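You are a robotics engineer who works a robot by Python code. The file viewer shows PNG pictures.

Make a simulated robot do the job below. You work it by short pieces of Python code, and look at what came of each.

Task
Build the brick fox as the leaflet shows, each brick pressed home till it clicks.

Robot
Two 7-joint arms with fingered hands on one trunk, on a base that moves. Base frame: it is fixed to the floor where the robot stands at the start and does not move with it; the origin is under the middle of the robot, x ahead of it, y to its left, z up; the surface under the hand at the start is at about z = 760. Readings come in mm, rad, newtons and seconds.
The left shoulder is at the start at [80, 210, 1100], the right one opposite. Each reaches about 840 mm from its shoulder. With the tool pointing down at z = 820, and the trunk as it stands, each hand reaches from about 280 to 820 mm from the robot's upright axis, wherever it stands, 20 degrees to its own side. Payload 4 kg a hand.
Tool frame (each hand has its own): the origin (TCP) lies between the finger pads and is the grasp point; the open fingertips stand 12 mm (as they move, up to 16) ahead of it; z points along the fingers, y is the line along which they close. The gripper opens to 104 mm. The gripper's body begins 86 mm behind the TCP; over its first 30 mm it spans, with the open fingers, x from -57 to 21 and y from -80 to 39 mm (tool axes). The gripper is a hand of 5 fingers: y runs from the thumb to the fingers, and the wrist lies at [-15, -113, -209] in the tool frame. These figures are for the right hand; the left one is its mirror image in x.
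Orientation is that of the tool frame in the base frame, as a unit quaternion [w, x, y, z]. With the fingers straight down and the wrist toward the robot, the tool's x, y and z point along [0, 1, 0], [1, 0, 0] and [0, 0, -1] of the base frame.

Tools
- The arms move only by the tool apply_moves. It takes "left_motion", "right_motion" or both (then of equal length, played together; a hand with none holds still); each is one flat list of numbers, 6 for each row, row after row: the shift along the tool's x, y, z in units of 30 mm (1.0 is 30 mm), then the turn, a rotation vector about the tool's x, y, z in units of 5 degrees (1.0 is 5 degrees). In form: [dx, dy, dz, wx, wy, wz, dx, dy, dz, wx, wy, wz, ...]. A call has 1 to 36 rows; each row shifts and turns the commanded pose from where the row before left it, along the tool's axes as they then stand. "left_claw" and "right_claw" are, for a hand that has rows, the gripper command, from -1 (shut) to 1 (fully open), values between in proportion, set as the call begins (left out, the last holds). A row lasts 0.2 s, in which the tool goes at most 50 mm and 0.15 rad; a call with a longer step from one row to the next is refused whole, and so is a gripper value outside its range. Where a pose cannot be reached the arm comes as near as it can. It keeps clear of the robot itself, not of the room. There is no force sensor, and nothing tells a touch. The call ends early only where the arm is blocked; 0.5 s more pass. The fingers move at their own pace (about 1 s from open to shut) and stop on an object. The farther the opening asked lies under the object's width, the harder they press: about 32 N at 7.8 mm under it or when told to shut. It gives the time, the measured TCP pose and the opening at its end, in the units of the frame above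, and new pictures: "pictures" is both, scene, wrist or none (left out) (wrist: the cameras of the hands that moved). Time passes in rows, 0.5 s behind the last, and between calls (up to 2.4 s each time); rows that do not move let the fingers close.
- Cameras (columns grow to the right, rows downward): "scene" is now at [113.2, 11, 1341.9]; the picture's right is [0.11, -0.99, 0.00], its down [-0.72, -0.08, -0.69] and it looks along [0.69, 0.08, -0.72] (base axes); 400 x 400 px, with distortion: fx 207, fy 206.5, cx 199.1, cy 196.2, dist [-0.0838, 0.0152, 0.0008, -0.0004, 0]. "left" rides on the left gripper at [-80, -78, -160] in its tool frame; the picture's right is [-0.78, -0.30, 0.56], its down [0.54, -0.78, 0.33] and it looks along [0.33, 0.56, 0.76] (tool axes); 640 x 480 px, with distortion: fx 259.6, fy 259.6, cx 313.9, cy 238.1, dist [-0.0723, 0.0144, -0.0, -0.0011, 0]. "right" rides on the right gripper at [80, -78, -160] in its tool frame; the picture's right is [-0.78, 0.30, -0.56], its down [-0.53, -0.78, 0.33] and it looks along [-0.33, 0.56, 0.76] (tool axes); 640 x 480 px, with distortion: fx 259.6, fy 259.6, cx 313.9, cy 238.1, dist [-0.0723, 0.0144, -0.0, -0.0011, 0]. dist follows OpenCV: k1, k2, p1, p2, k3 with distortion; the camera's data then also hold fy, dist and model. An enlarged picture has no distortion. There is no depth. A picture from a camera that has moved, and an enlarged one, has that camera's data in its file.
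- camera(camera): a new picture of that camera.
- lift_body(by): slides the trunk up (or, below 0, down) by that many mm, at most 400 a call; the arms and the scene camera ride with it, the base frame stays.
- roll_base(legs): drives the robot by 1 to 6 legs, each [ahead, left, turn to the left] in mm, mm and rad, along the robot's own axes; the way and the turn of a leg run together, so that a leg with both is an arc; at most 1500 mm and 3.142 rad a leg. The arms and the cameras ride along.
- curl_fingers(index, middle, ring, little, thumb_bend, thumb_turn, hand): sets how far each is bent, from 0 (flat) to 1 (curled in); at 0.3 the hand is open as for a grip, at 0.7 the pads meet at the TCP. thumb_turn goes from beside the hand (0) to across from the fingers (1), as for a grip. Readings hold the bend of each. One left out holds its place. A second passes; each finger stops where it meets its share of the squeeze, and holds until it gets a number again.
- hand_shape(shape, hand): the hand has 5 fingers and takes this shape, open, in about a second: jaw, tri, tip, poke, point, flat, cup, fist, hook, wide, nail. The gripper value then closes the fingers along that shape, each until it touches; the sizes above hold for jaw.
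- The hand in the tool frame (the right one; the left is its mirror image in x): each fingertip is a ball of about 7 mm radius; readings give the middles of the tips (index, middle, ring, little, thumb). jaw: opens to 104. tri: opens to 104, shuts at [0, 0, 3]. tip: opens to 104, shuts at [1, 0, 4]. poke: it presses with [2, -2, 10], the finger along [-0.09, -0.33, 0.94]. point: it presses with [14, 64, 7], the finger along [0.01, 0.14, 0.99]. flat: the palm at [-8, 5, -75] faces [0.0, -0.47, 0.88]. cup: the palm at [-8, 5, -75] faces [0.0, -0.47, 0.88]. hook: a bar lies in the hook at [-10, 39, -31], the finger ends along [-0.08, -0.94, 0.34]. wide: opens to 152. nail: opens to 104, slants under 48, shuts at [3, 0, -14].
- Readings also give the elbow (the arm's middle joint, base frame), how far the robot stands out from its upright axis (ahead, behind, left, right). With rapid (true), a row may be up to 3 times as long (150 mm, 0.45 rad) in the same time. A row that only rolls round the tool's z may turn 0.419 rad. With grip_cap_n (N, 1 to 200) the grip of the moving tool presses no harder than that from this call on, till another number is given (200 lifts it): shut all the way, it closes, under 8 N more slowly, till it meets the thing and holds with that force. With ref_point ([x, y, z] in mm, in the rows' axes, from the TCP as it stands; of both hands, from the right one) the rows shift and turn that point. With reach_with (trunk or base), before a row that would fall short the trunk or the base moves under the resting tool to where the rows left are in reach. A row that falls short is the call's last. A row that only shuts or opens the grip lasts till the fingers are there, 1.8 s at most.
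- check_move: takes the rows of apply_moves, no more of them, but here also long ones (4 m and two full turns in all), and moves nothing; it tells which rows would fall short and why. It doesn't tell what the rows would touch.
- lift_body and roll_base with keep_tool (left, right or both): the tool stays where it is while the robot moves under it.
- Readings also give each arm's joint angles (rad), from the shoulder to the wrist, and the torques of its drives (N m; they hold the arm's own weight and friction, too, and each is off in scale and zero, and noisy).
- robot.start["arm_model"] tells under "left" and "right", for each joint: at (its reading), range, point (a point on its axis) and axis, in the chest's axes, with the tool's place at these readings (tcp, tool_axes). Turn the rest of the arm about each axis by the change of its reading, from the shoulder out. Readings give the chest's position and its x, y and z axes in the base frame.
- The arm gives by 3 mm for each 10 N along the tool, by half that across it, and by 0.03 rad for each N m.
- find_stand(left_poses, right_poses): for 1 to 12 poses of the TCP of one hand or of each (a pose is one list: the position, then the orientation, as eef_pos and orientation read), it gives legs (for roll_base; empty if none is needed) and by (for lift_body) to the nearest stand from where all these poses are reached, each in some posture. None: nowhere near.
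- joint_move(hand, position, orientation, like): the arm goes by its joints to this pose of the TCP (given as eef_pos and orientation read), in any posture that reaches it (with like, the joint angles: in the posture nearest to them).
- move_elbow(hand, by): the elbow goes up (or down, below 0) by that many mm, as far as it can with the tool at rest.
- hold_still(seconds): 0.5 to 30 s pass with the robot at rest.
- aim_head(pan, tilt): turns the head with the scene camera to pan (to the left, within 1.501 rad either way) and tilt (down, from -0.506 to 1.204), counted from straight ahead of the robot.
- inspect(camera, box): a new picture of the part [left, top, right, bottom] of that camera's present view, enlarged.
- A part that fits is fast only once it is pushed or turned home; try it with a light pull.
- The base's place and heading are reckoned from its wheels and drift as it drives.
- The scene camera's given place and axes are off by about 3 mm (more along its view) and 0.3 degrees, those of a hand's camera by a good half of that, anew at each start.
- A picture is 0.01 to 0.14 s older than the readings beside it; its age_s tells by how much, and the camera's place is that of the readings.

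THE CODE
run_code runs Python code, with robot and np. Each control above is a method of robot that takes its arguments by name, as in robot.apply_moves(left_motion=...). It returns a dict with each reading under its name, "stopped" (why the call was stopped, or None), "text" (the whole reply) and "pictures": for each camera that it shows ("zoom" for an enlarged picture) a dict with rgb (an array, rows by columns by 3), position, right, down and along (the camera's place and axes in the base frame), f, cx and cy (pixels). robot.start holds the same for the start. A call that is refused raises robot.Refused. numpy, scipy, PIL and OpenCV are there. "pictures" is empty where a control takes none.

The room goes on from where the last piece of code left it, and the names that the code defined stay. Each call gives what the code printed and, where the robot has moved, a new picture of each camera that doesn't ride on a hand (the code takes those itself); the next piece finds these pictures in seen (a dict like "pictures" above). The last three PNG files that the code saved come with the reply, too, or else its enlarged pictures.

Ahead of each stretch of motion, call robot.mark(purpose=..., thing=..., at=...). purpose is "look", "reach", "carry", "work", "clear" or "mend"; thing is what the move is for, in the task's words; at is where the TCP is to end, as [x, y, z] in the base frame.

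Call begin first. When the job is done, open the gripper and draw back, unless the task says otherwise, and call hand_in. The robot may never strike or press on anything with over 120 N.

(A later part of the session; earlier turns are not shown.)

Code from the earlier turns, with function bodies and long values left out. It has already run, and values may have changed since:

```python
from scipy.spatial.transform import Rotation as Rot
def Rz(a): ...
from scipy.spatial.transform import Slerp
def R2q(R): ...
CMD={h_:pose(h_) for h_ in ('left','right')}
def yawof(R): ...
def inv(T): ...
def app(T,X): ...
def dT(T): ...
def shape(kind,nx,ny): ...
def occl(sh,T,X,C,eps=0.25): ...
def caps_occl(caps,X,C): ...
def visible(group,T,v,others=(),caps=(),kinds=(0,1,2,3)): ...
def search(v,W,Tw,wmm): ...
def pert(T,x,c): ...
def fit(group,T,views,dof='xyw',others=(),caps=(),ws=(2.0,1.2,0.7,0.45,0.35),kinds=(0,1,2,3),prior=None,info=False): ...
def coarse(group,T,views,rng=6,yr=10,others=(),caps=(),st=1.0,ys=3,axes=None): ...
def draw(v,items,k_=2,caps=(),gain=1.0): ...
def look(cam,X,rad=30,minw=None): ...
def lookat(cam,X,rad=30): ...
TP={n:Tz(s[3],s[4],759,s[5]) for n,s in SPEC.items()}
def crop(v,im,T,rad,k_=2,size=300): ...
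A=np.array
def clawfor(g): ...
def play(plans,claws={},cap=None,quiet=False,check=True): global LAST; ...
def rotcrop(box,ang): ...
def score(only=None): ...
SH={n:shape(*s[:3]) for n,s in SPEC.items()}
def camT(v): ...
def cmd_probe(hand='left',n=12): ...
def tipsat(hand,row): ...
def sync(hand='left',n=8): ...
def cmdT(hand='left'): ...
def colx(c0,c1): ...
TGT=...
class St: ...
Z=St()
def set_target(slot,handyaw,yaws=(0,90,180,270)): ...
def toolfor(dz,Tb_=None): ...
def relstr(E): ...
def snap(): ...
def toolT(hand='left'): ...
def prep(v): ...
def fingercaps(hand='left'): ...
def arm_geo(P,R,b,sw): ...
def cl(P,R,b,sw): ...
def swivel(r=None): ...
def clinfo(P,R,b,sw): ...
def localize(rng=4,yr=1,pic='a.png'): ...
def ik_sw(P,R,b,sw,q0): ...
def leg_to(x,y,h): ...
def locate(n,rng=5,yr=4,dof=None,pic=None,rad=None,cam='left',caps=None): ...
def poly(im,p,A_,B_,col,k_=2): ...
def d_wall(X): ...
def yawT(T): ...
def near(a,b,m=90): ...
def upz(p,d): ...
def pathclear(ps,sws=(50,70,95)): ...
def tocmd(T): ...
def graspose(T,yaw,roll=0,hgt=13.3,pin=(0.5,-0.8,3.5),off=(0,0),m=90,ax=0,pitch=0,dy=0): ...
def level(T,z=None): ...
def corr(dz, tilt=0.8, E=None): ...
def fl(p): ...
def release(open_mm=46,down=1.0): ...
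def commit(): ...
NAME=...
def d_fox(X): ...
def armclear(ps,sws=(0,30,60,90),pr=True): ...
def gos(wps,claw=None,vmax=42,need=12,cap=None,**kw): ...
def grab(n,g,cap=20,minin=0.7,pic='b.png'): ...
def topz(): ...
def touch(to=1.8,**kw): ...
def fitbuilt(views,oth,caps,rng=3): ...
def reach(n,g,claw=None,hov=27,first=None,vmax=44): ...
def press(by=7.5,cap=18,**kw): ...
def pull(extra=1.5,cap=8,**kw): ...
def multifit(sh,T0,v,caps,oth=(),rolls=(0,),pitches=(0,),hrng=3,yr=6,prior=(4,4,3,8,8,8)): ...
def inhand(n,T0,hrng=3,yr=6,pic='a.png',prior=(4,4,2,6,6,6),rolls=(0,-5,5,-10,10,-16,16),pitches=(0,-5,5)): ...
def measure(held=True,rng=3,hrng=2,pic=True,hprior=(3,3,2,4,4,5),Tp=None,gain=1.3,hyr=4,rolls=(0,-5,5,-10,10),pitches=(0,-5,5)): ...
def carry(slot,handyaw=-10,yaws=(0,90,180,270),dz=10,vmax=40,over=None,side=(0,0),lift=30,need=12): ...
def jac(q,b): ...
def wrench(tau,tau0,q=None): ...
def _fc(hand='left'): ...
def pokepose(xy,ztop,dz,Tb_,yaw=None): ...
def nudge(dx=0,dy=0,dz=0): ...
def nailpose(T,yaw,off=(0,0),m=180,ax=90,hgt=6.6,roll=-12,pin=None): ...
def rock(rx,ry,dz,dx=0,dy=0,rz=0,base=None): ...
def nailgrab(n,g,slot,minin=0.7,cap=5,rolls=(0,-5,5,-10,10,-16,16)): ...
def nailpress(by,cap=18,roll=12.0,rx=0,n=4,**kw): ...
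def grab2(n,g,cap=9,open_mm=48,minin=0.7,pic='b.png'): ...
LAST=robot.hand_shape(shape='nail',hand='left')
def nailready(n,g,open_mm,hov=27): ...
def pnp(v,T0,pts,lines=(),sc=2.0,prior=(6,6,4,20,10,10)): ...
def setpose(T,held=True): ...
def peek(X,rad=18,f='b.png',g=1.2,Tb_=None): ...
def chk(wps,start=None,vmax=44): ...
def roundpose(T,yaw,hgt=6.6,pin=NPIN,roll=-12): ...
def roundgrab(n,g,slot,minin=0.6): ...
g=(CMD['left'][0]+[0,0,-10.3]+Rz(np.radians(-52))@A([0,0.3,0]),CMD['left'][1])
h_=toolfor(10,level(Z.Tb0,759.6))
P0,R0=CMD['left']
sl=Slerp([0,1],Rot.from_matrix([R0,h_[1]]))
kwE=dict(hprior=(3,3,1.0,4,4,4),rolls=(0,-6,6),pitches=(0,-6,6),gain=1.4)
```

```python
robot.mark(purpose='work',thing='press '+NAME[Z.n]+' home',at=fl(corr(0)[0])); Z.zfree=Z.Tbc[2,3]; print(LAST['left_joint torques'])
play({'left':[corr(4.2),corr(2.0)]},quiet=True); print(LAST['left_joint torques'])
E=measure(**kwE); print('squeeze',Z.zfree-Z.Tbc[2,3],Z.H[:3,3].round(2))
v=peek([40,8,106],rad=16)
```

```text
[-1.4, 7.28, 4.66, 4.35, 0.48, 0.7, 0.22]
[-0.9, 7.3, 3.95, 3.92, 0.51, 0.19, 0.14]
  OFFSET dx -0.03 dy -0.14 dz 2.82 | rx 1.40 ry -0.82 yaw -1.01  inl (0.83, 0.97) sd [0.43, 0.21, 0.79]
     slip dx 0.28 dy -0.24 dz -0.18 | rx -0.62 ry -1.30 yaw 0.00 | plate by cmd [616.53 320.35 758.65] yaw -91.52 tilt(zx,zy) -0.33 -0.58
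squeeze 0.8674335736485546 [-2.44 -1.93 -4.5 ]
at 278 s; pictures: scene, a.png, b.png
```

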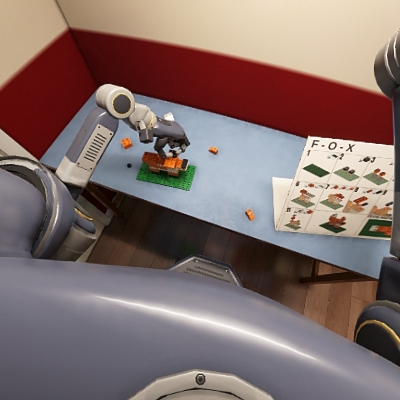

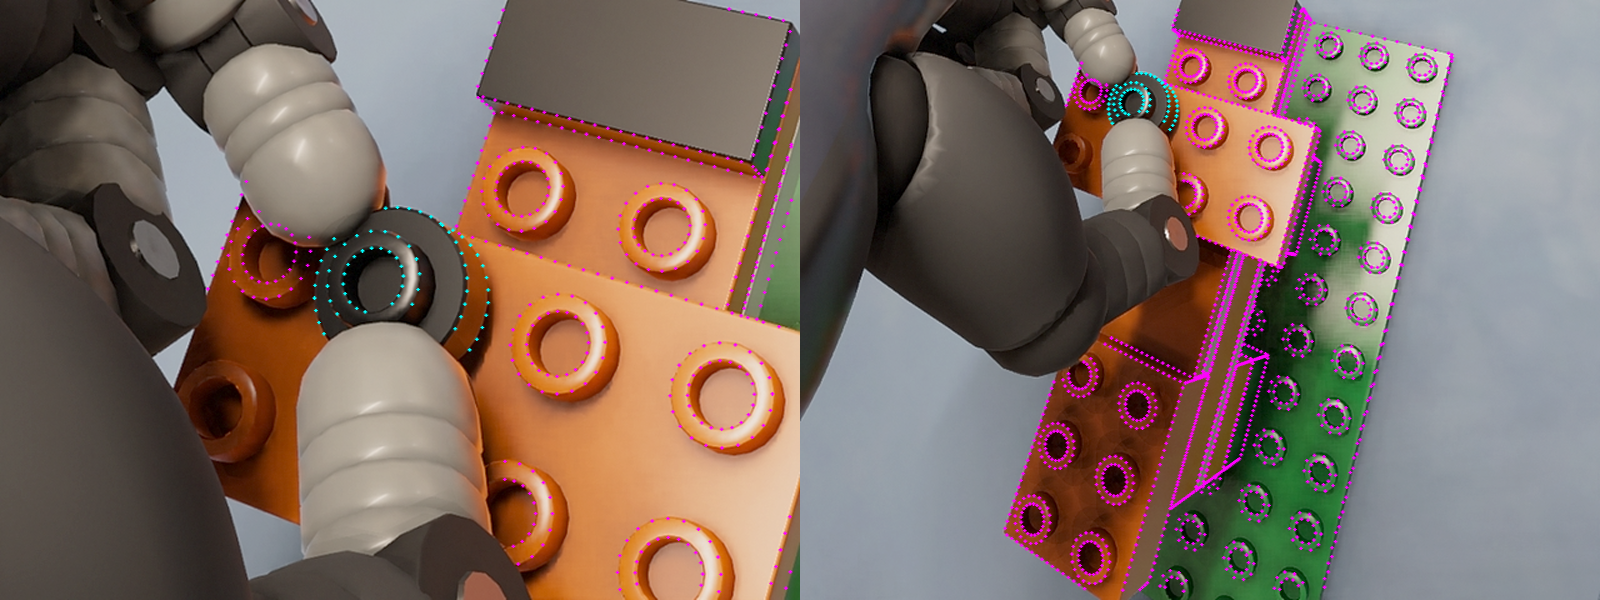

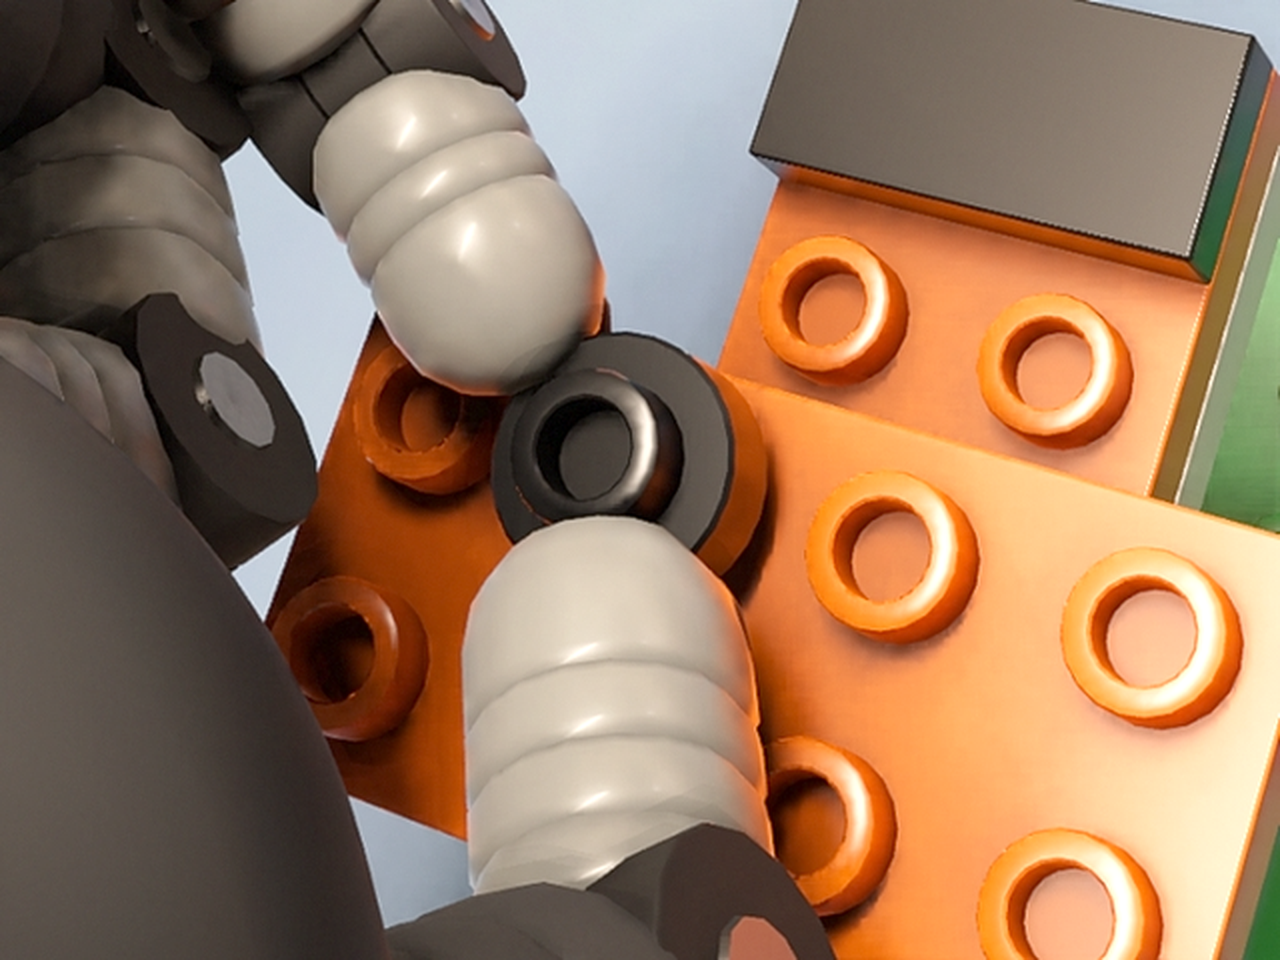

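```python
kwE2=dict(kwE,hprior=(3,3,2,4,4,4))
print(press(by=7,cap=8,**kwE2),LAST['left_finger_gap'],Z.H[:3,3].round(2),np.array(LAST['left_fingertips'])[[0,4]])
v=peek([40,8,106],rad=16)
```

```text
press, torques [-0.69, 5.87, 2.03, 1.39, -0.28, 0.03, 0.04]
  OFFSET dx 0.14 dy 0.05 dz -0.26 | rx 0.91 ry -0.49 yaw -1.12  inl (0.81, 0.98) sd [0.67, 0.25, 1.18]
     slip dx 0.24 dy 0.04 dz -0.17 | rx 0.50 ry 0.74 yaw -0.01 | plate by cmd [615.98 320.72 754.69] yaw -91.41 tilt(zx,zy) -0.05 -0.69
  squeeze of the arm 4.8 mm
True 9.6 [-2.2  -1.81 -4.39] [[ -3.1  11.4 -13.1]
 [ -3.2 -14.  -15.3]]
at 279 s; pictures: scene, a.png, b.png
```

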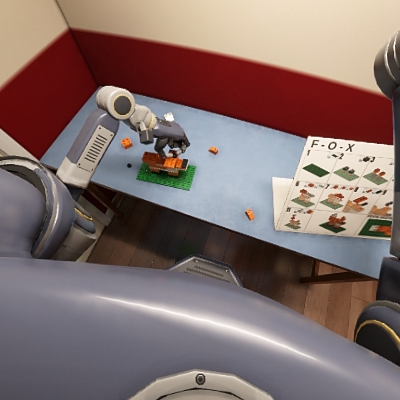

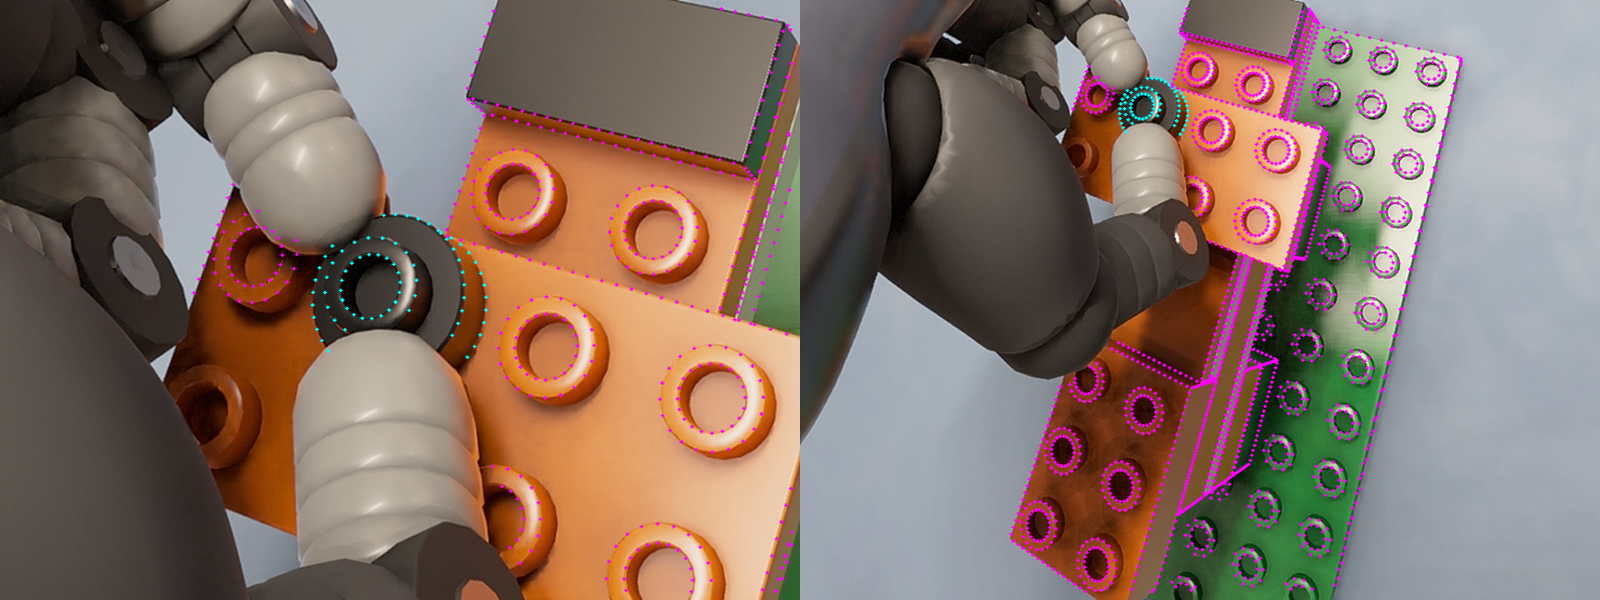

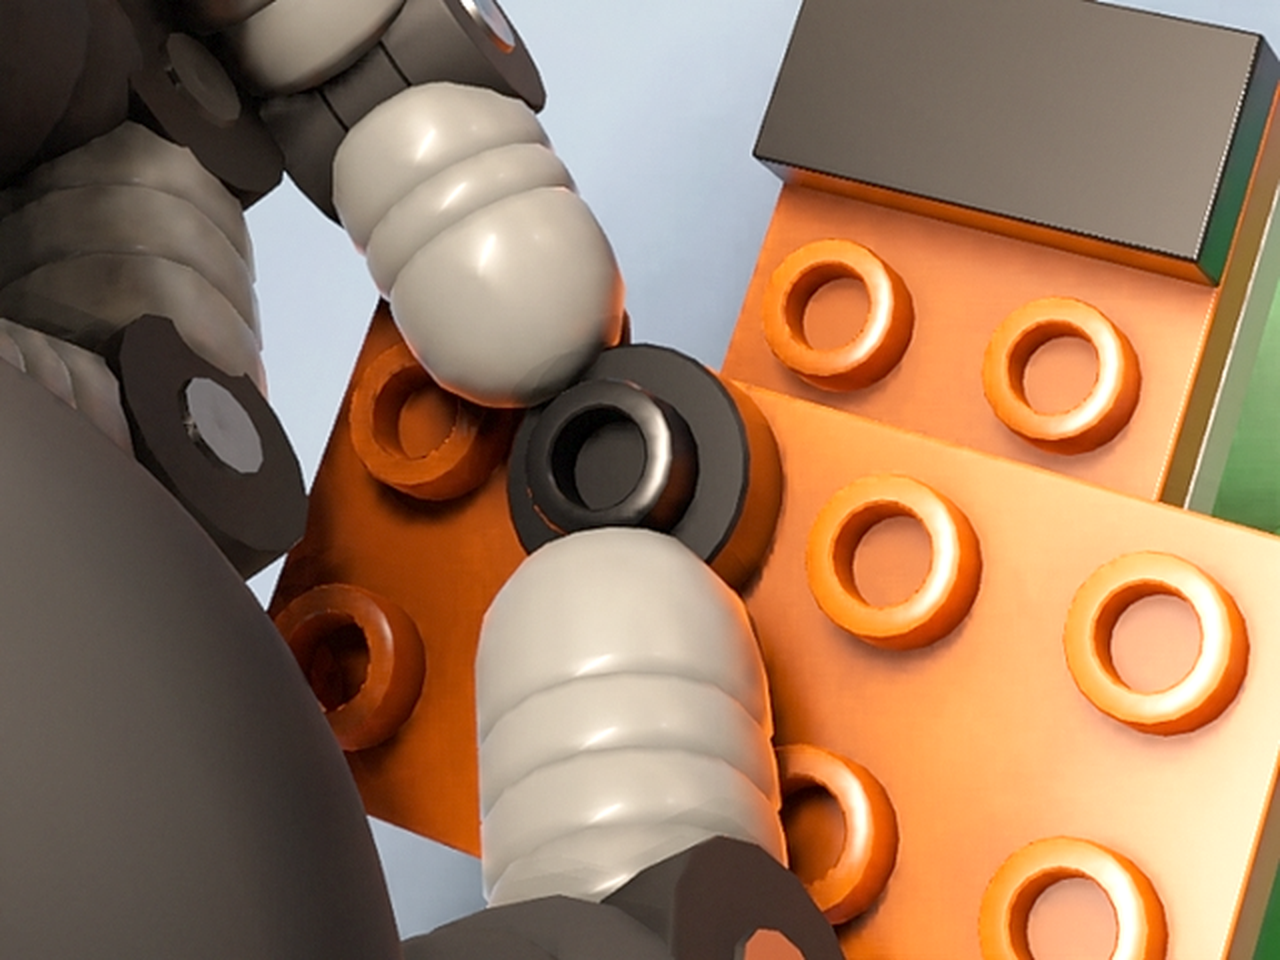

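```python
ok=pull(extra=0.5,cap=5,**kwE2); print(ok,LAST['left_joint torques'],LAST['left_finger_gap'])
assert ok
robot.mark(purpose='clear',thing=NAME[Z.n],at=fl(CMD['left'][0]+[0,0,25]))
play({'left':[nudge(0,0,0),nudge(0,0,2.5),nudge(0,0,9),nudge(0,0,20)]},{'left':clawfor(16)},quiet=True); print(LAST['left_finger_gap'])
commit_later=(SH[Z.n],Z.Tl.copy())
snap(); Z.cmdm=CMD['left']
E=measure(held=False,Tp=Z.Tb0@Z.Tl,hprior=(3,3,3,4,4,4),rolls=(0,),pitches=(0,),gain=1.4)
v=peek([40,8,106],rad=16)
```

```text
pull
  OFFSET dx 0.08 dy -0.06 dz -0.18 | rx 0.39 ry 0.12 yaw -1.16  inl (0.83, 0.94) sd [0.58, 0.24, 1.1]
     slip dx -0.22 dy 0.14 dz -0.39 | rx 0.53 ry 0.44 yaw -0.01 | plate by cmd [615.89 320.57 759.46] yaw -91.38 tilt(zx,zy) -0.07 -0.57
True [-1.15, 7.28, 4.6, 3.69, 0.45, 0.41, 0.22] 8.7
16.1
  OFFSET dx 0.07 dy -0.14 dz -0.14 | rx -0.09 ry -0.03 yaw -0.00  inl (0.85, 1.0) sd [0.68, 0.26, 1.44]
     slip - | plate by cmd [616.21 320.27 760.18] yaw -91.39 tilt(zx,zy) -0.10 -0.55
at 281 s; pictures: scene, a.png, b.png
```

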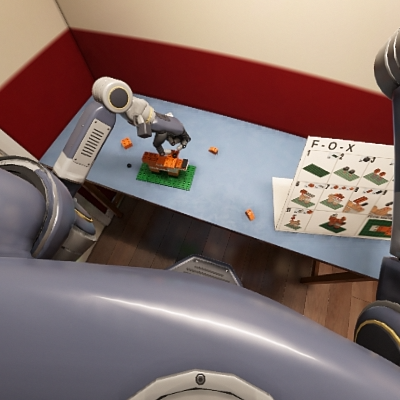

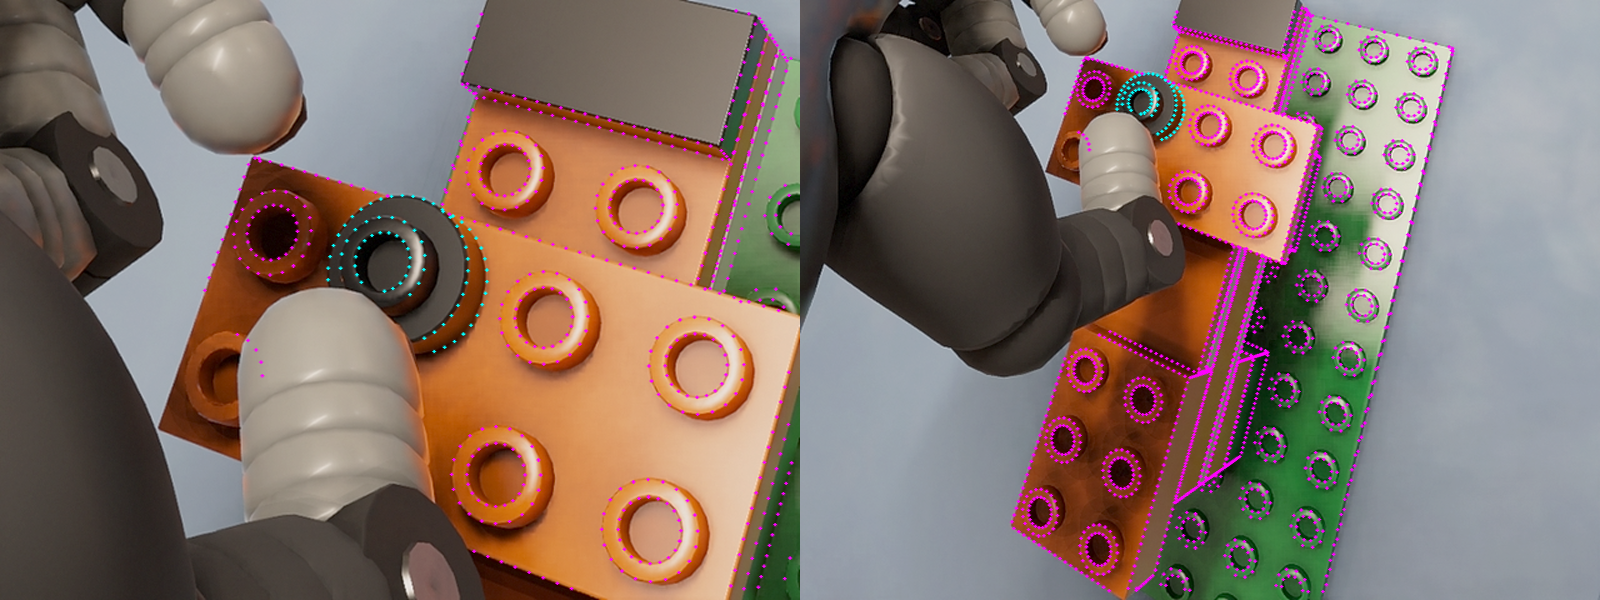

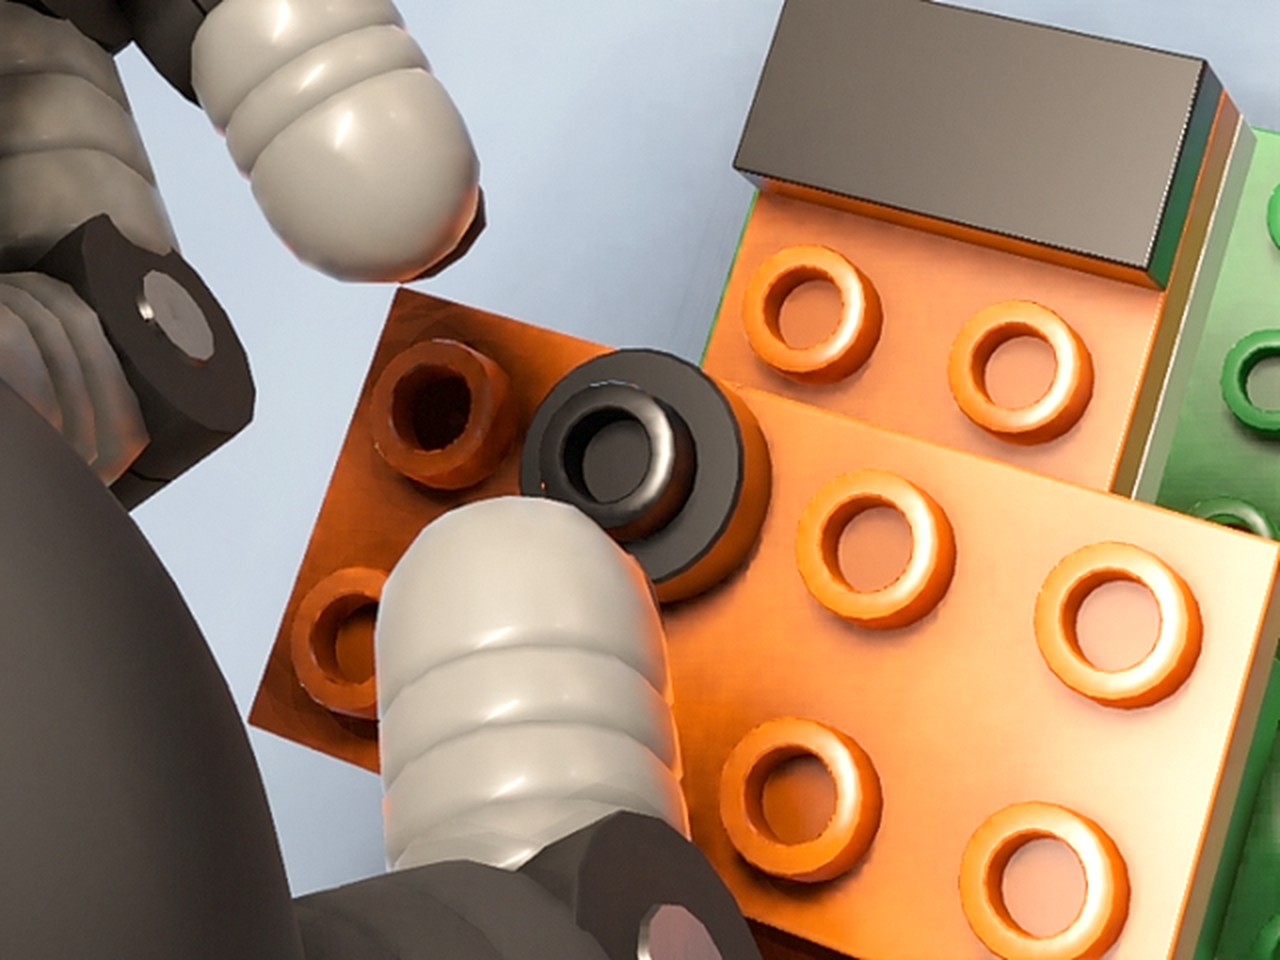

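```python
commit()
g=roundpose(TP['E2'],-35)
robot.mark(purpose='reach',thing=NAME['E2'],at=fl(g[0]))
P0,R0=CMD['left']; sl=Slerp([0,1],Rot.from_matrix([R0,g[1]]))
gos([(P0+[3,40,8],sl(0.3).as_matrix()),(A([626,440,868.]),sl(0.9).as_matrix()),(g[0]+[1,2,64],g[1]),upz(g,22)],claw=clawfor(27),vmax=42,need=20); snap()
TP['E2']=locate('E2',rng=8,dof='xy',pic='a.png',rad=24)
T=locate('E2',rng=1,dof='xyz',rad=24)
try: TP['OB']=locate('OB',rng=6,yr=6,dof='xyw')
except Exception as e: print('OB hidden')
```

```text
clear fox/leaflet/wall/left wall [114. 322. 247. 147.]
left t 283.4 P [619.8 459.6 773.2] yaw -34.8 P-cmd [-0.9  1.5 -0.8] rot err [-0.16  0.09  0.19] gap 26.9 stopped None 
   q [1.611, 0.602, -1.159, 1.459, 1.203, -1.457, -0.883] elbow [273.0, 481.7, 918.2] chest z 1169.7
E2 [617.38 458.09 759.60] yaw 0.00 tilt(zx,zy) 0.00 0.00 inl 0.95 n 86 moved [-2.2 -1.5  0. ]
E2 [617.54 458.05 759.29] yaw 0.00 tilt(zx,zy) 0.00 0.00 inl 0.95 n 86 moved [ 0.2 -0.  -0.3]
OB hidden
at 283 s; pictures: scene, a.png
```

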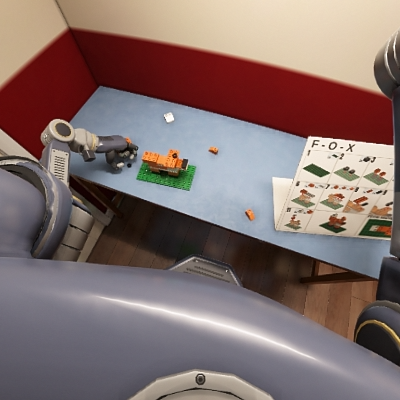

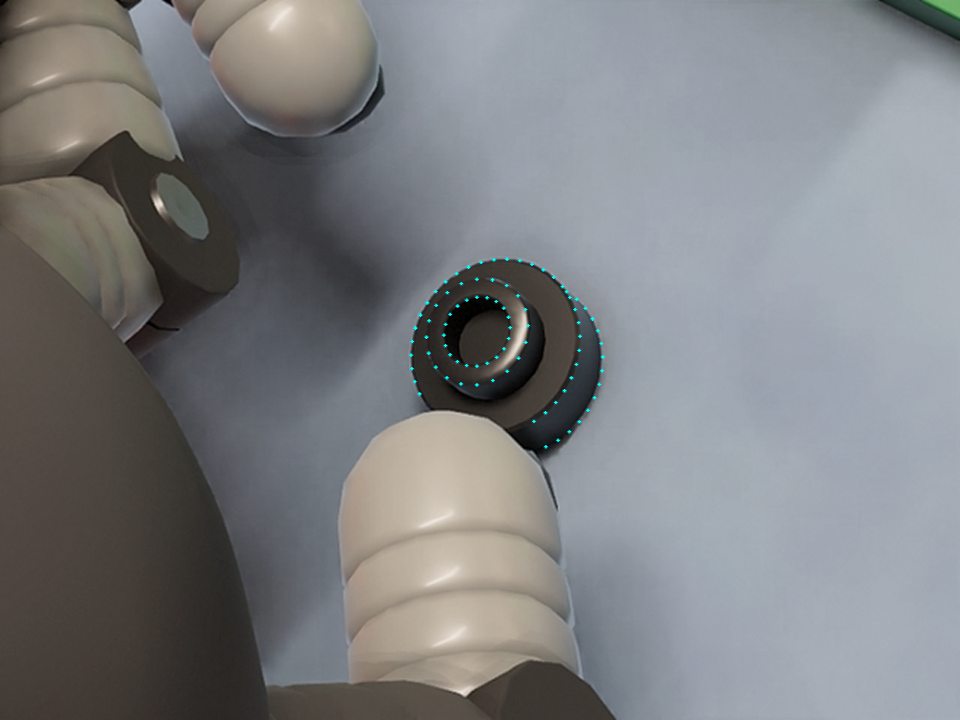

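```python
TP['E2']=T
g=roundpose(tocmd(TP['E2']),-35,hgt=6.4); print(g[0])
roundgrab('E2',g,'eyeB')
Z.Tb=Z.Tb0.copy(); set_target('eyeB',-63,range(0,360,1)); h_=toolfor(13,level(Z.Tb0,759.6)); print(h_[0],yawof(h_[1]))
P0,R0=CMD['left']; sl=Slerp([0,1],Rot.from_matrix([R0,h_[1]]))
gos([(P0+[-1,-2,55],sl(0.1).as_matrix()),(A([612,420,876.]),sl(0.4).as_matrix()),(h_[0]+[0,10,12],h_[1]),h_],vmax=40,need=20)
E=measure(**kwE)
```

```text
[621.08269226 457.81492012 751.73545697]
left t 285.7 P [620.5 458.2 751.4] yaw -34.8 P-cmd [-0.6  0.4 -0.3] rot err [-0.16  0.09  0.19] gap 11.0 stopped None 
   q [1.607, 0.572, -1.168, 1.41, 1.182, -1.422, -0.932] elbow [273.7, 475.5, 914.9] chest z 1169.5
gap 11.0
  held [617.57 459.57 757.89] yaw 0.06 tilt(zx,zy) 0.05 -0.61 inl 1.0 in tool [-1.48 -2.2  -6.9 ] tips [[-2.9, 11.8, -14.1], [7.4, -3.4, -52.0], [-3.1, -13.3, -14.5]]
  held [617.64 457.72 780.97] yaw 2.67 tilt(zx,zy) -4.49 6.80 inl 0.94 in tool [-1.66 -2.7  -5.62] tips [[-3.3, 10.0, -13.4], [9.2, -2.9, -52.9], [-2.9, -15.1, -14.9]]
gap 11.0
[608.7871666  279.00048215 868.91554354] -63.48911504271682
  clear fox/leaflet/wall/left wall [104. 291. 260. 148.]
left t 288.9 P [609.4 279.5 870.4] yaw -63.6 P-cmd [0.6 0.5 1.5] rot err [-0.28  0.07 -0.04] gap 11.0 stopped None 
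   q [1.145, 0.805, -1.229, 1.791, 1.257, -1.606, -0.504] elbow [373.5, 509.1, 958.9] chest z 1171.4
  OFFSET dx -0.91 dy 0.21 dz 12.89 | rx -0.89 ry -1.11 yaw 0.07  inl (0.83, 0.99) sd [0.39, 0.28, 0.8]
     slip dx 0.21 dy -0.13 dz -0.33 | rx -0.87 ry 0.38 yaw -0.01 | plate by cmd [616.54 320.10 759.73] yaw -91.47 tilt(zx,zy) -0.19 -0.47
at 289 s; pictures: scene, b.png, a.png
```

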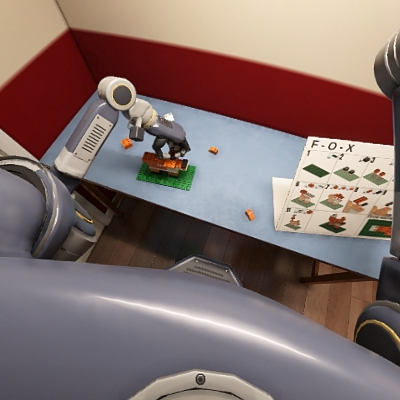

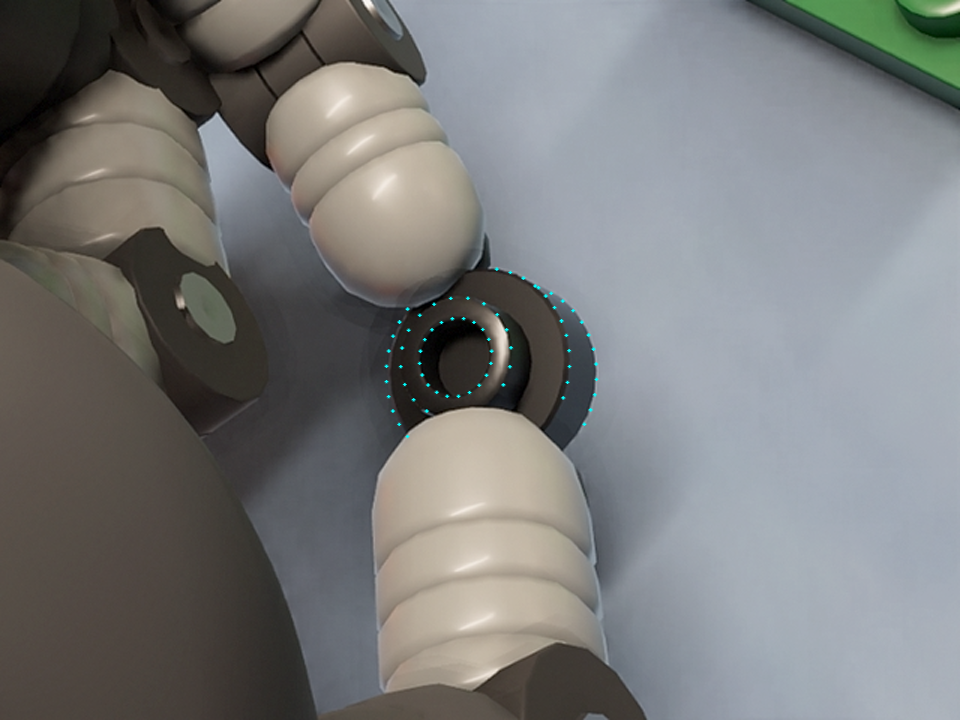

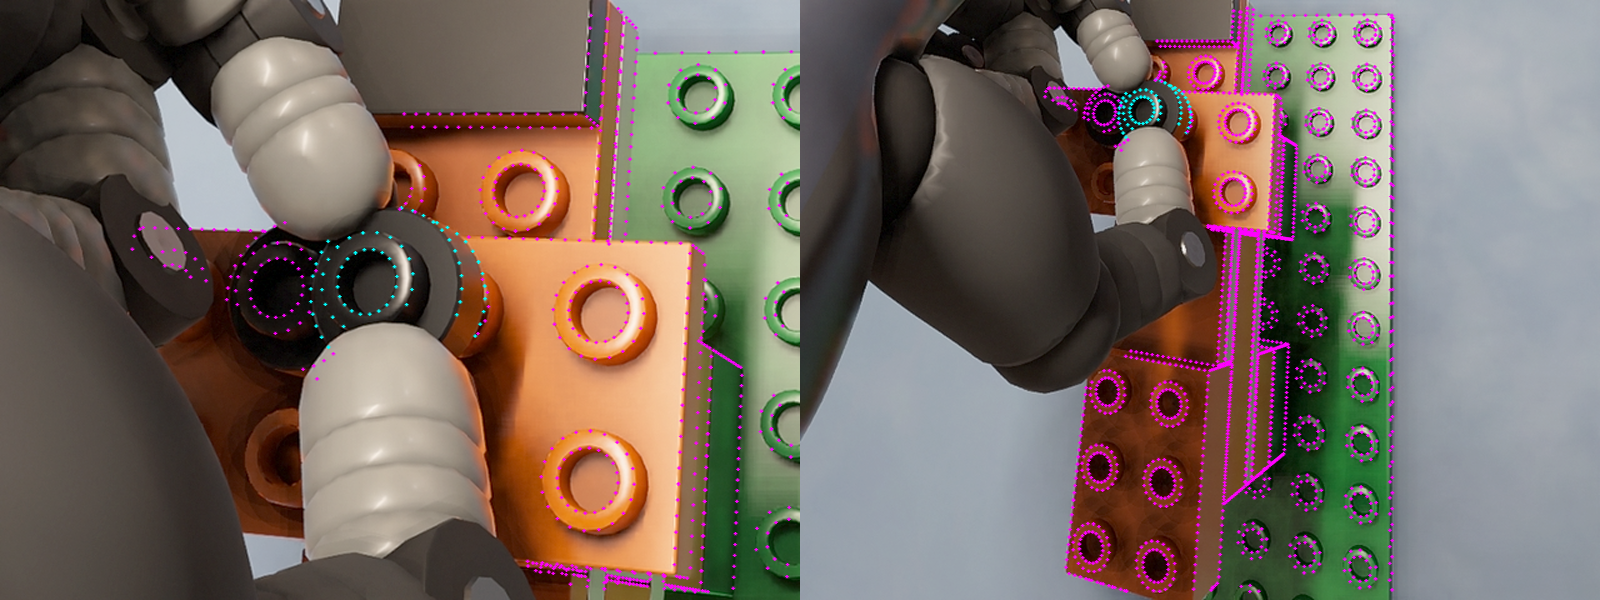

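```python
Q=Rz(np.radians(yawT(Z.Tb0))); ey=Q@A([0,1.,0])
c1=corr(8.5); c2=corr(5.4)
play({'left':[(c1[0]-0.8*ey,c1[1]),(c2[0]-0.7*ey,c2[1])]},quiet=True); print(LAST['left_joint torques'])
E=measure(**kwE); print(Z.H[:3,3].round(2))
v=peek([40,-8,106],rad=16)
```

```text
[-0.25, 7.7, 5.0, 3.63, 0.56, 0.59, 0.13]
  OFFSET dx -0.33 dy -0.95 dz 4.85 | rx -1.22 ry -0.22 yaw 0.05  inl (0.83, 1.0) sd [0.41, 0.27, 0.83]
     slip dx 0.02 dy -0.04 dz -0.29 | rx -0.40 ry 0.75 yaw -0.00 | plate by cmd [617.11 319.57 760.01] yaw -91.46 tilt(zx,zy) -0.38 -0.43
[-1.57 -2.35 -5.04]
at 290 s; pictures: scene, a.png, b.png
```

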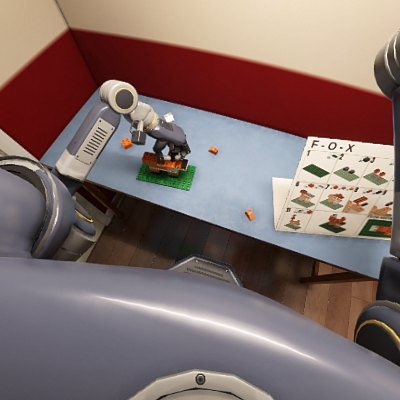

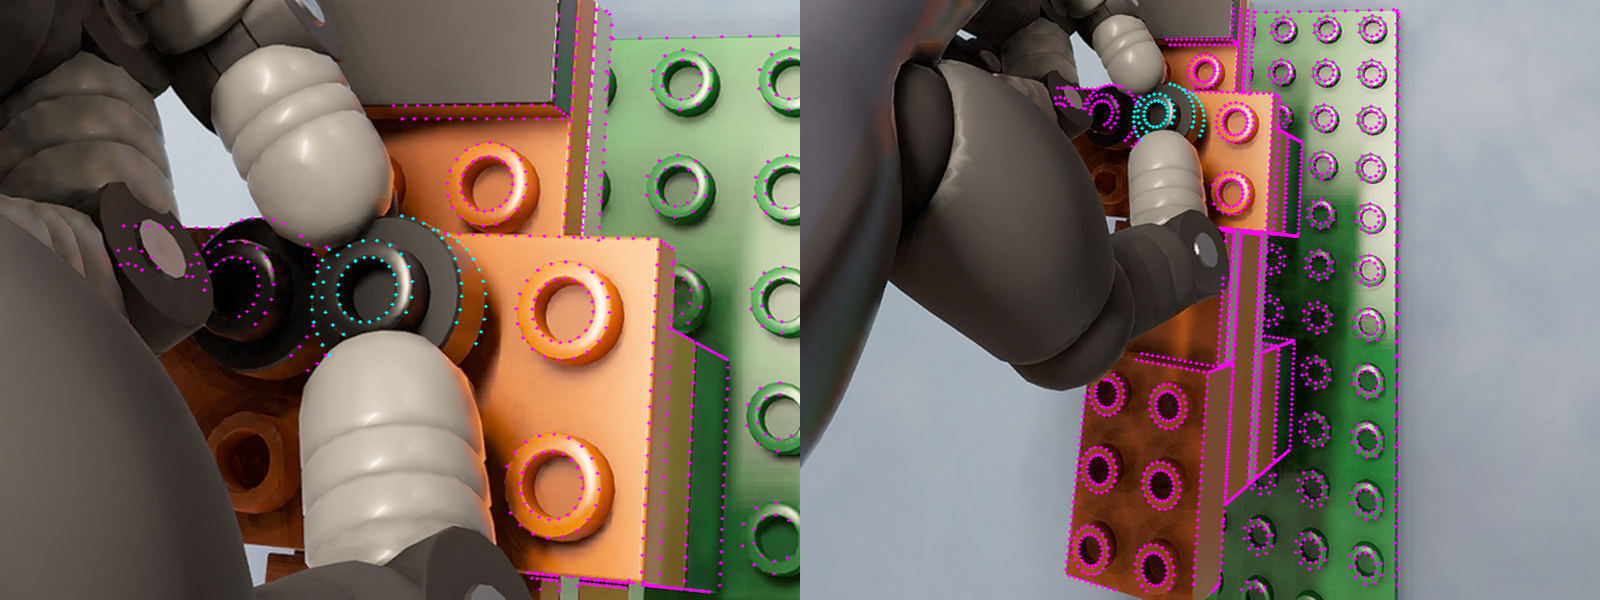

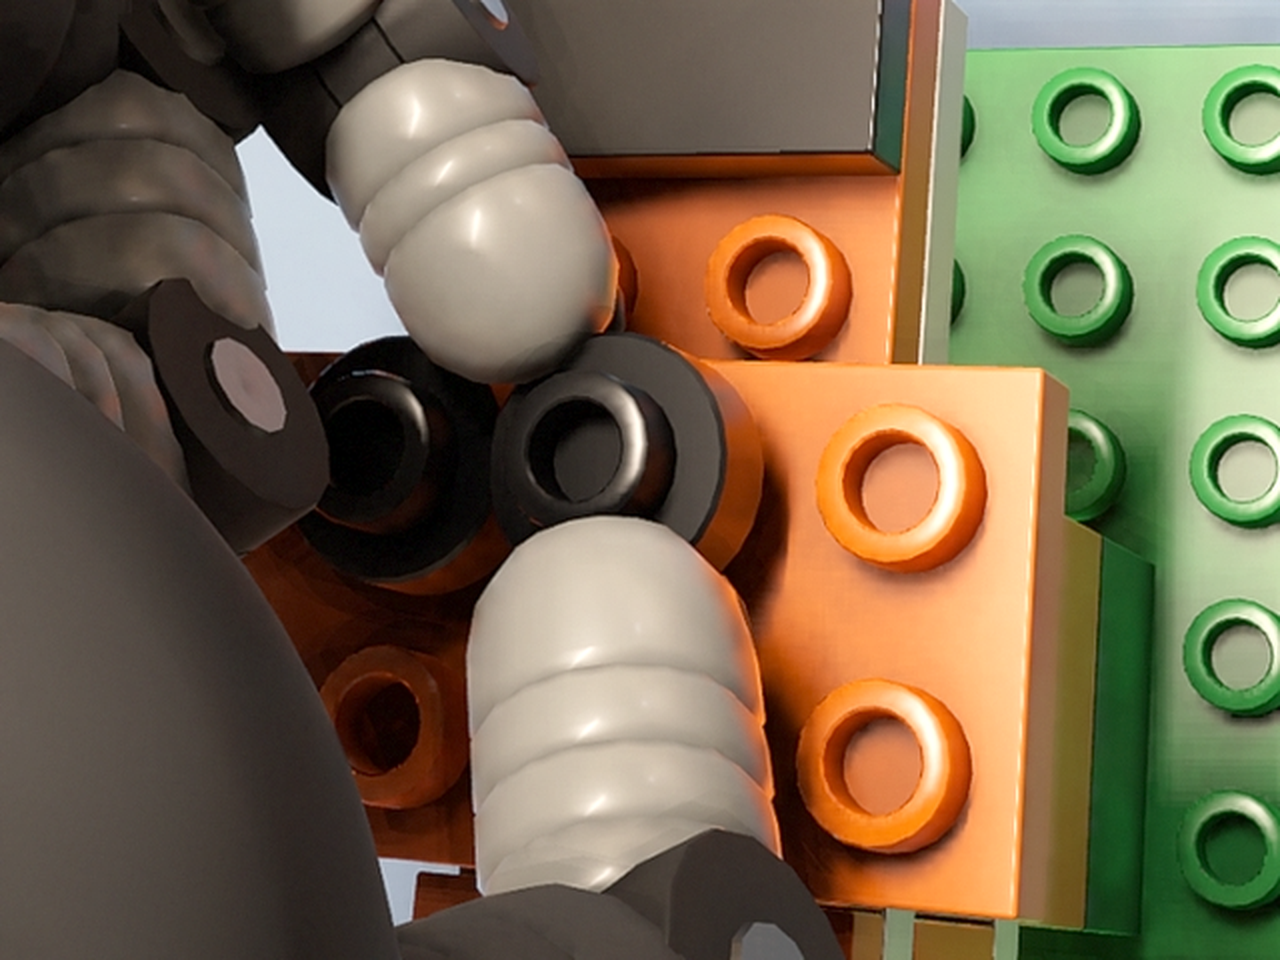

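```python
robot.mark(purpose='work',thing='press '+NAME[Z.n]+' home',at=fl(corr(0)[0])); Z.zfree=Z.Tbc[2,3]
play({'left':[corr(4.9),corr(3.9),corr(2.2)]},quiet=True); print(LAST['left_joint torques'])
E=measure(**kwE); print('squeeze',Z.zfree-Z.Tbc[2,3],Z.H[:3,3].round(2))
if np.hypot(E[0,3],E[1,3])<0.5 and E[2,3]<3.4 and abs(Rot.from_matrix(E[:3,:3]).as_rotvec()[:2]).max()<0.07:
    print(press(by=7,cap=8,pic='b.png',**kwE2),LAST['left_finger_gap'],Z.H[:3,3].round(2))
v=peek([40,-8,106],rad=16,f='c.png')
```

```text
[-0.85, 7.66, 4.37, 3.34, 0.52, 0.41, 0.12]
  OFFSET dx 0.04 dy 0.01 dz 2.82 | rx -1.39 ry -1.29 yaw -0.05  inl (0.83, 1.0) sd [0.42, 0.26, 0.82]
     slip dx 0.09 dy -0.12 dz -0.07 | rx -1.57 ry 0.47 yaw -0.02 | plate by cmd [617.15 319.48 759.33] yaw -91.37 tilt(zx,zy) -0.44 -0.44
squeeze 0.6820962057595352 [-1.6  -2.19 -4.98]
press, torques [-2.1, 6.5, 2.56, 1.91, 0.14, 0.49, 0.12]
  OFFSET dx 0.34 dy 0.22 dz -0.57 | rx -1.94 ry 0.44 yaw 0.06  inl (0.83, 0.97) sd [0.57, 0.31, 1.12]
     slip dx 1.10 dy -0.48 dz -0.52 | rx 1.26 ry 1.30 yaw 0.07 | plate by cmd [617.55 318.77 755.16] yaw -91.44 tilt(zx,zy) -0.34 -0.41
  squeeze of the arm 4.9 mm
True 10.3 [-1.29 -0.97 -4.63]
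at 291 s; pictures: scene, a.png, b.png, c.png
```

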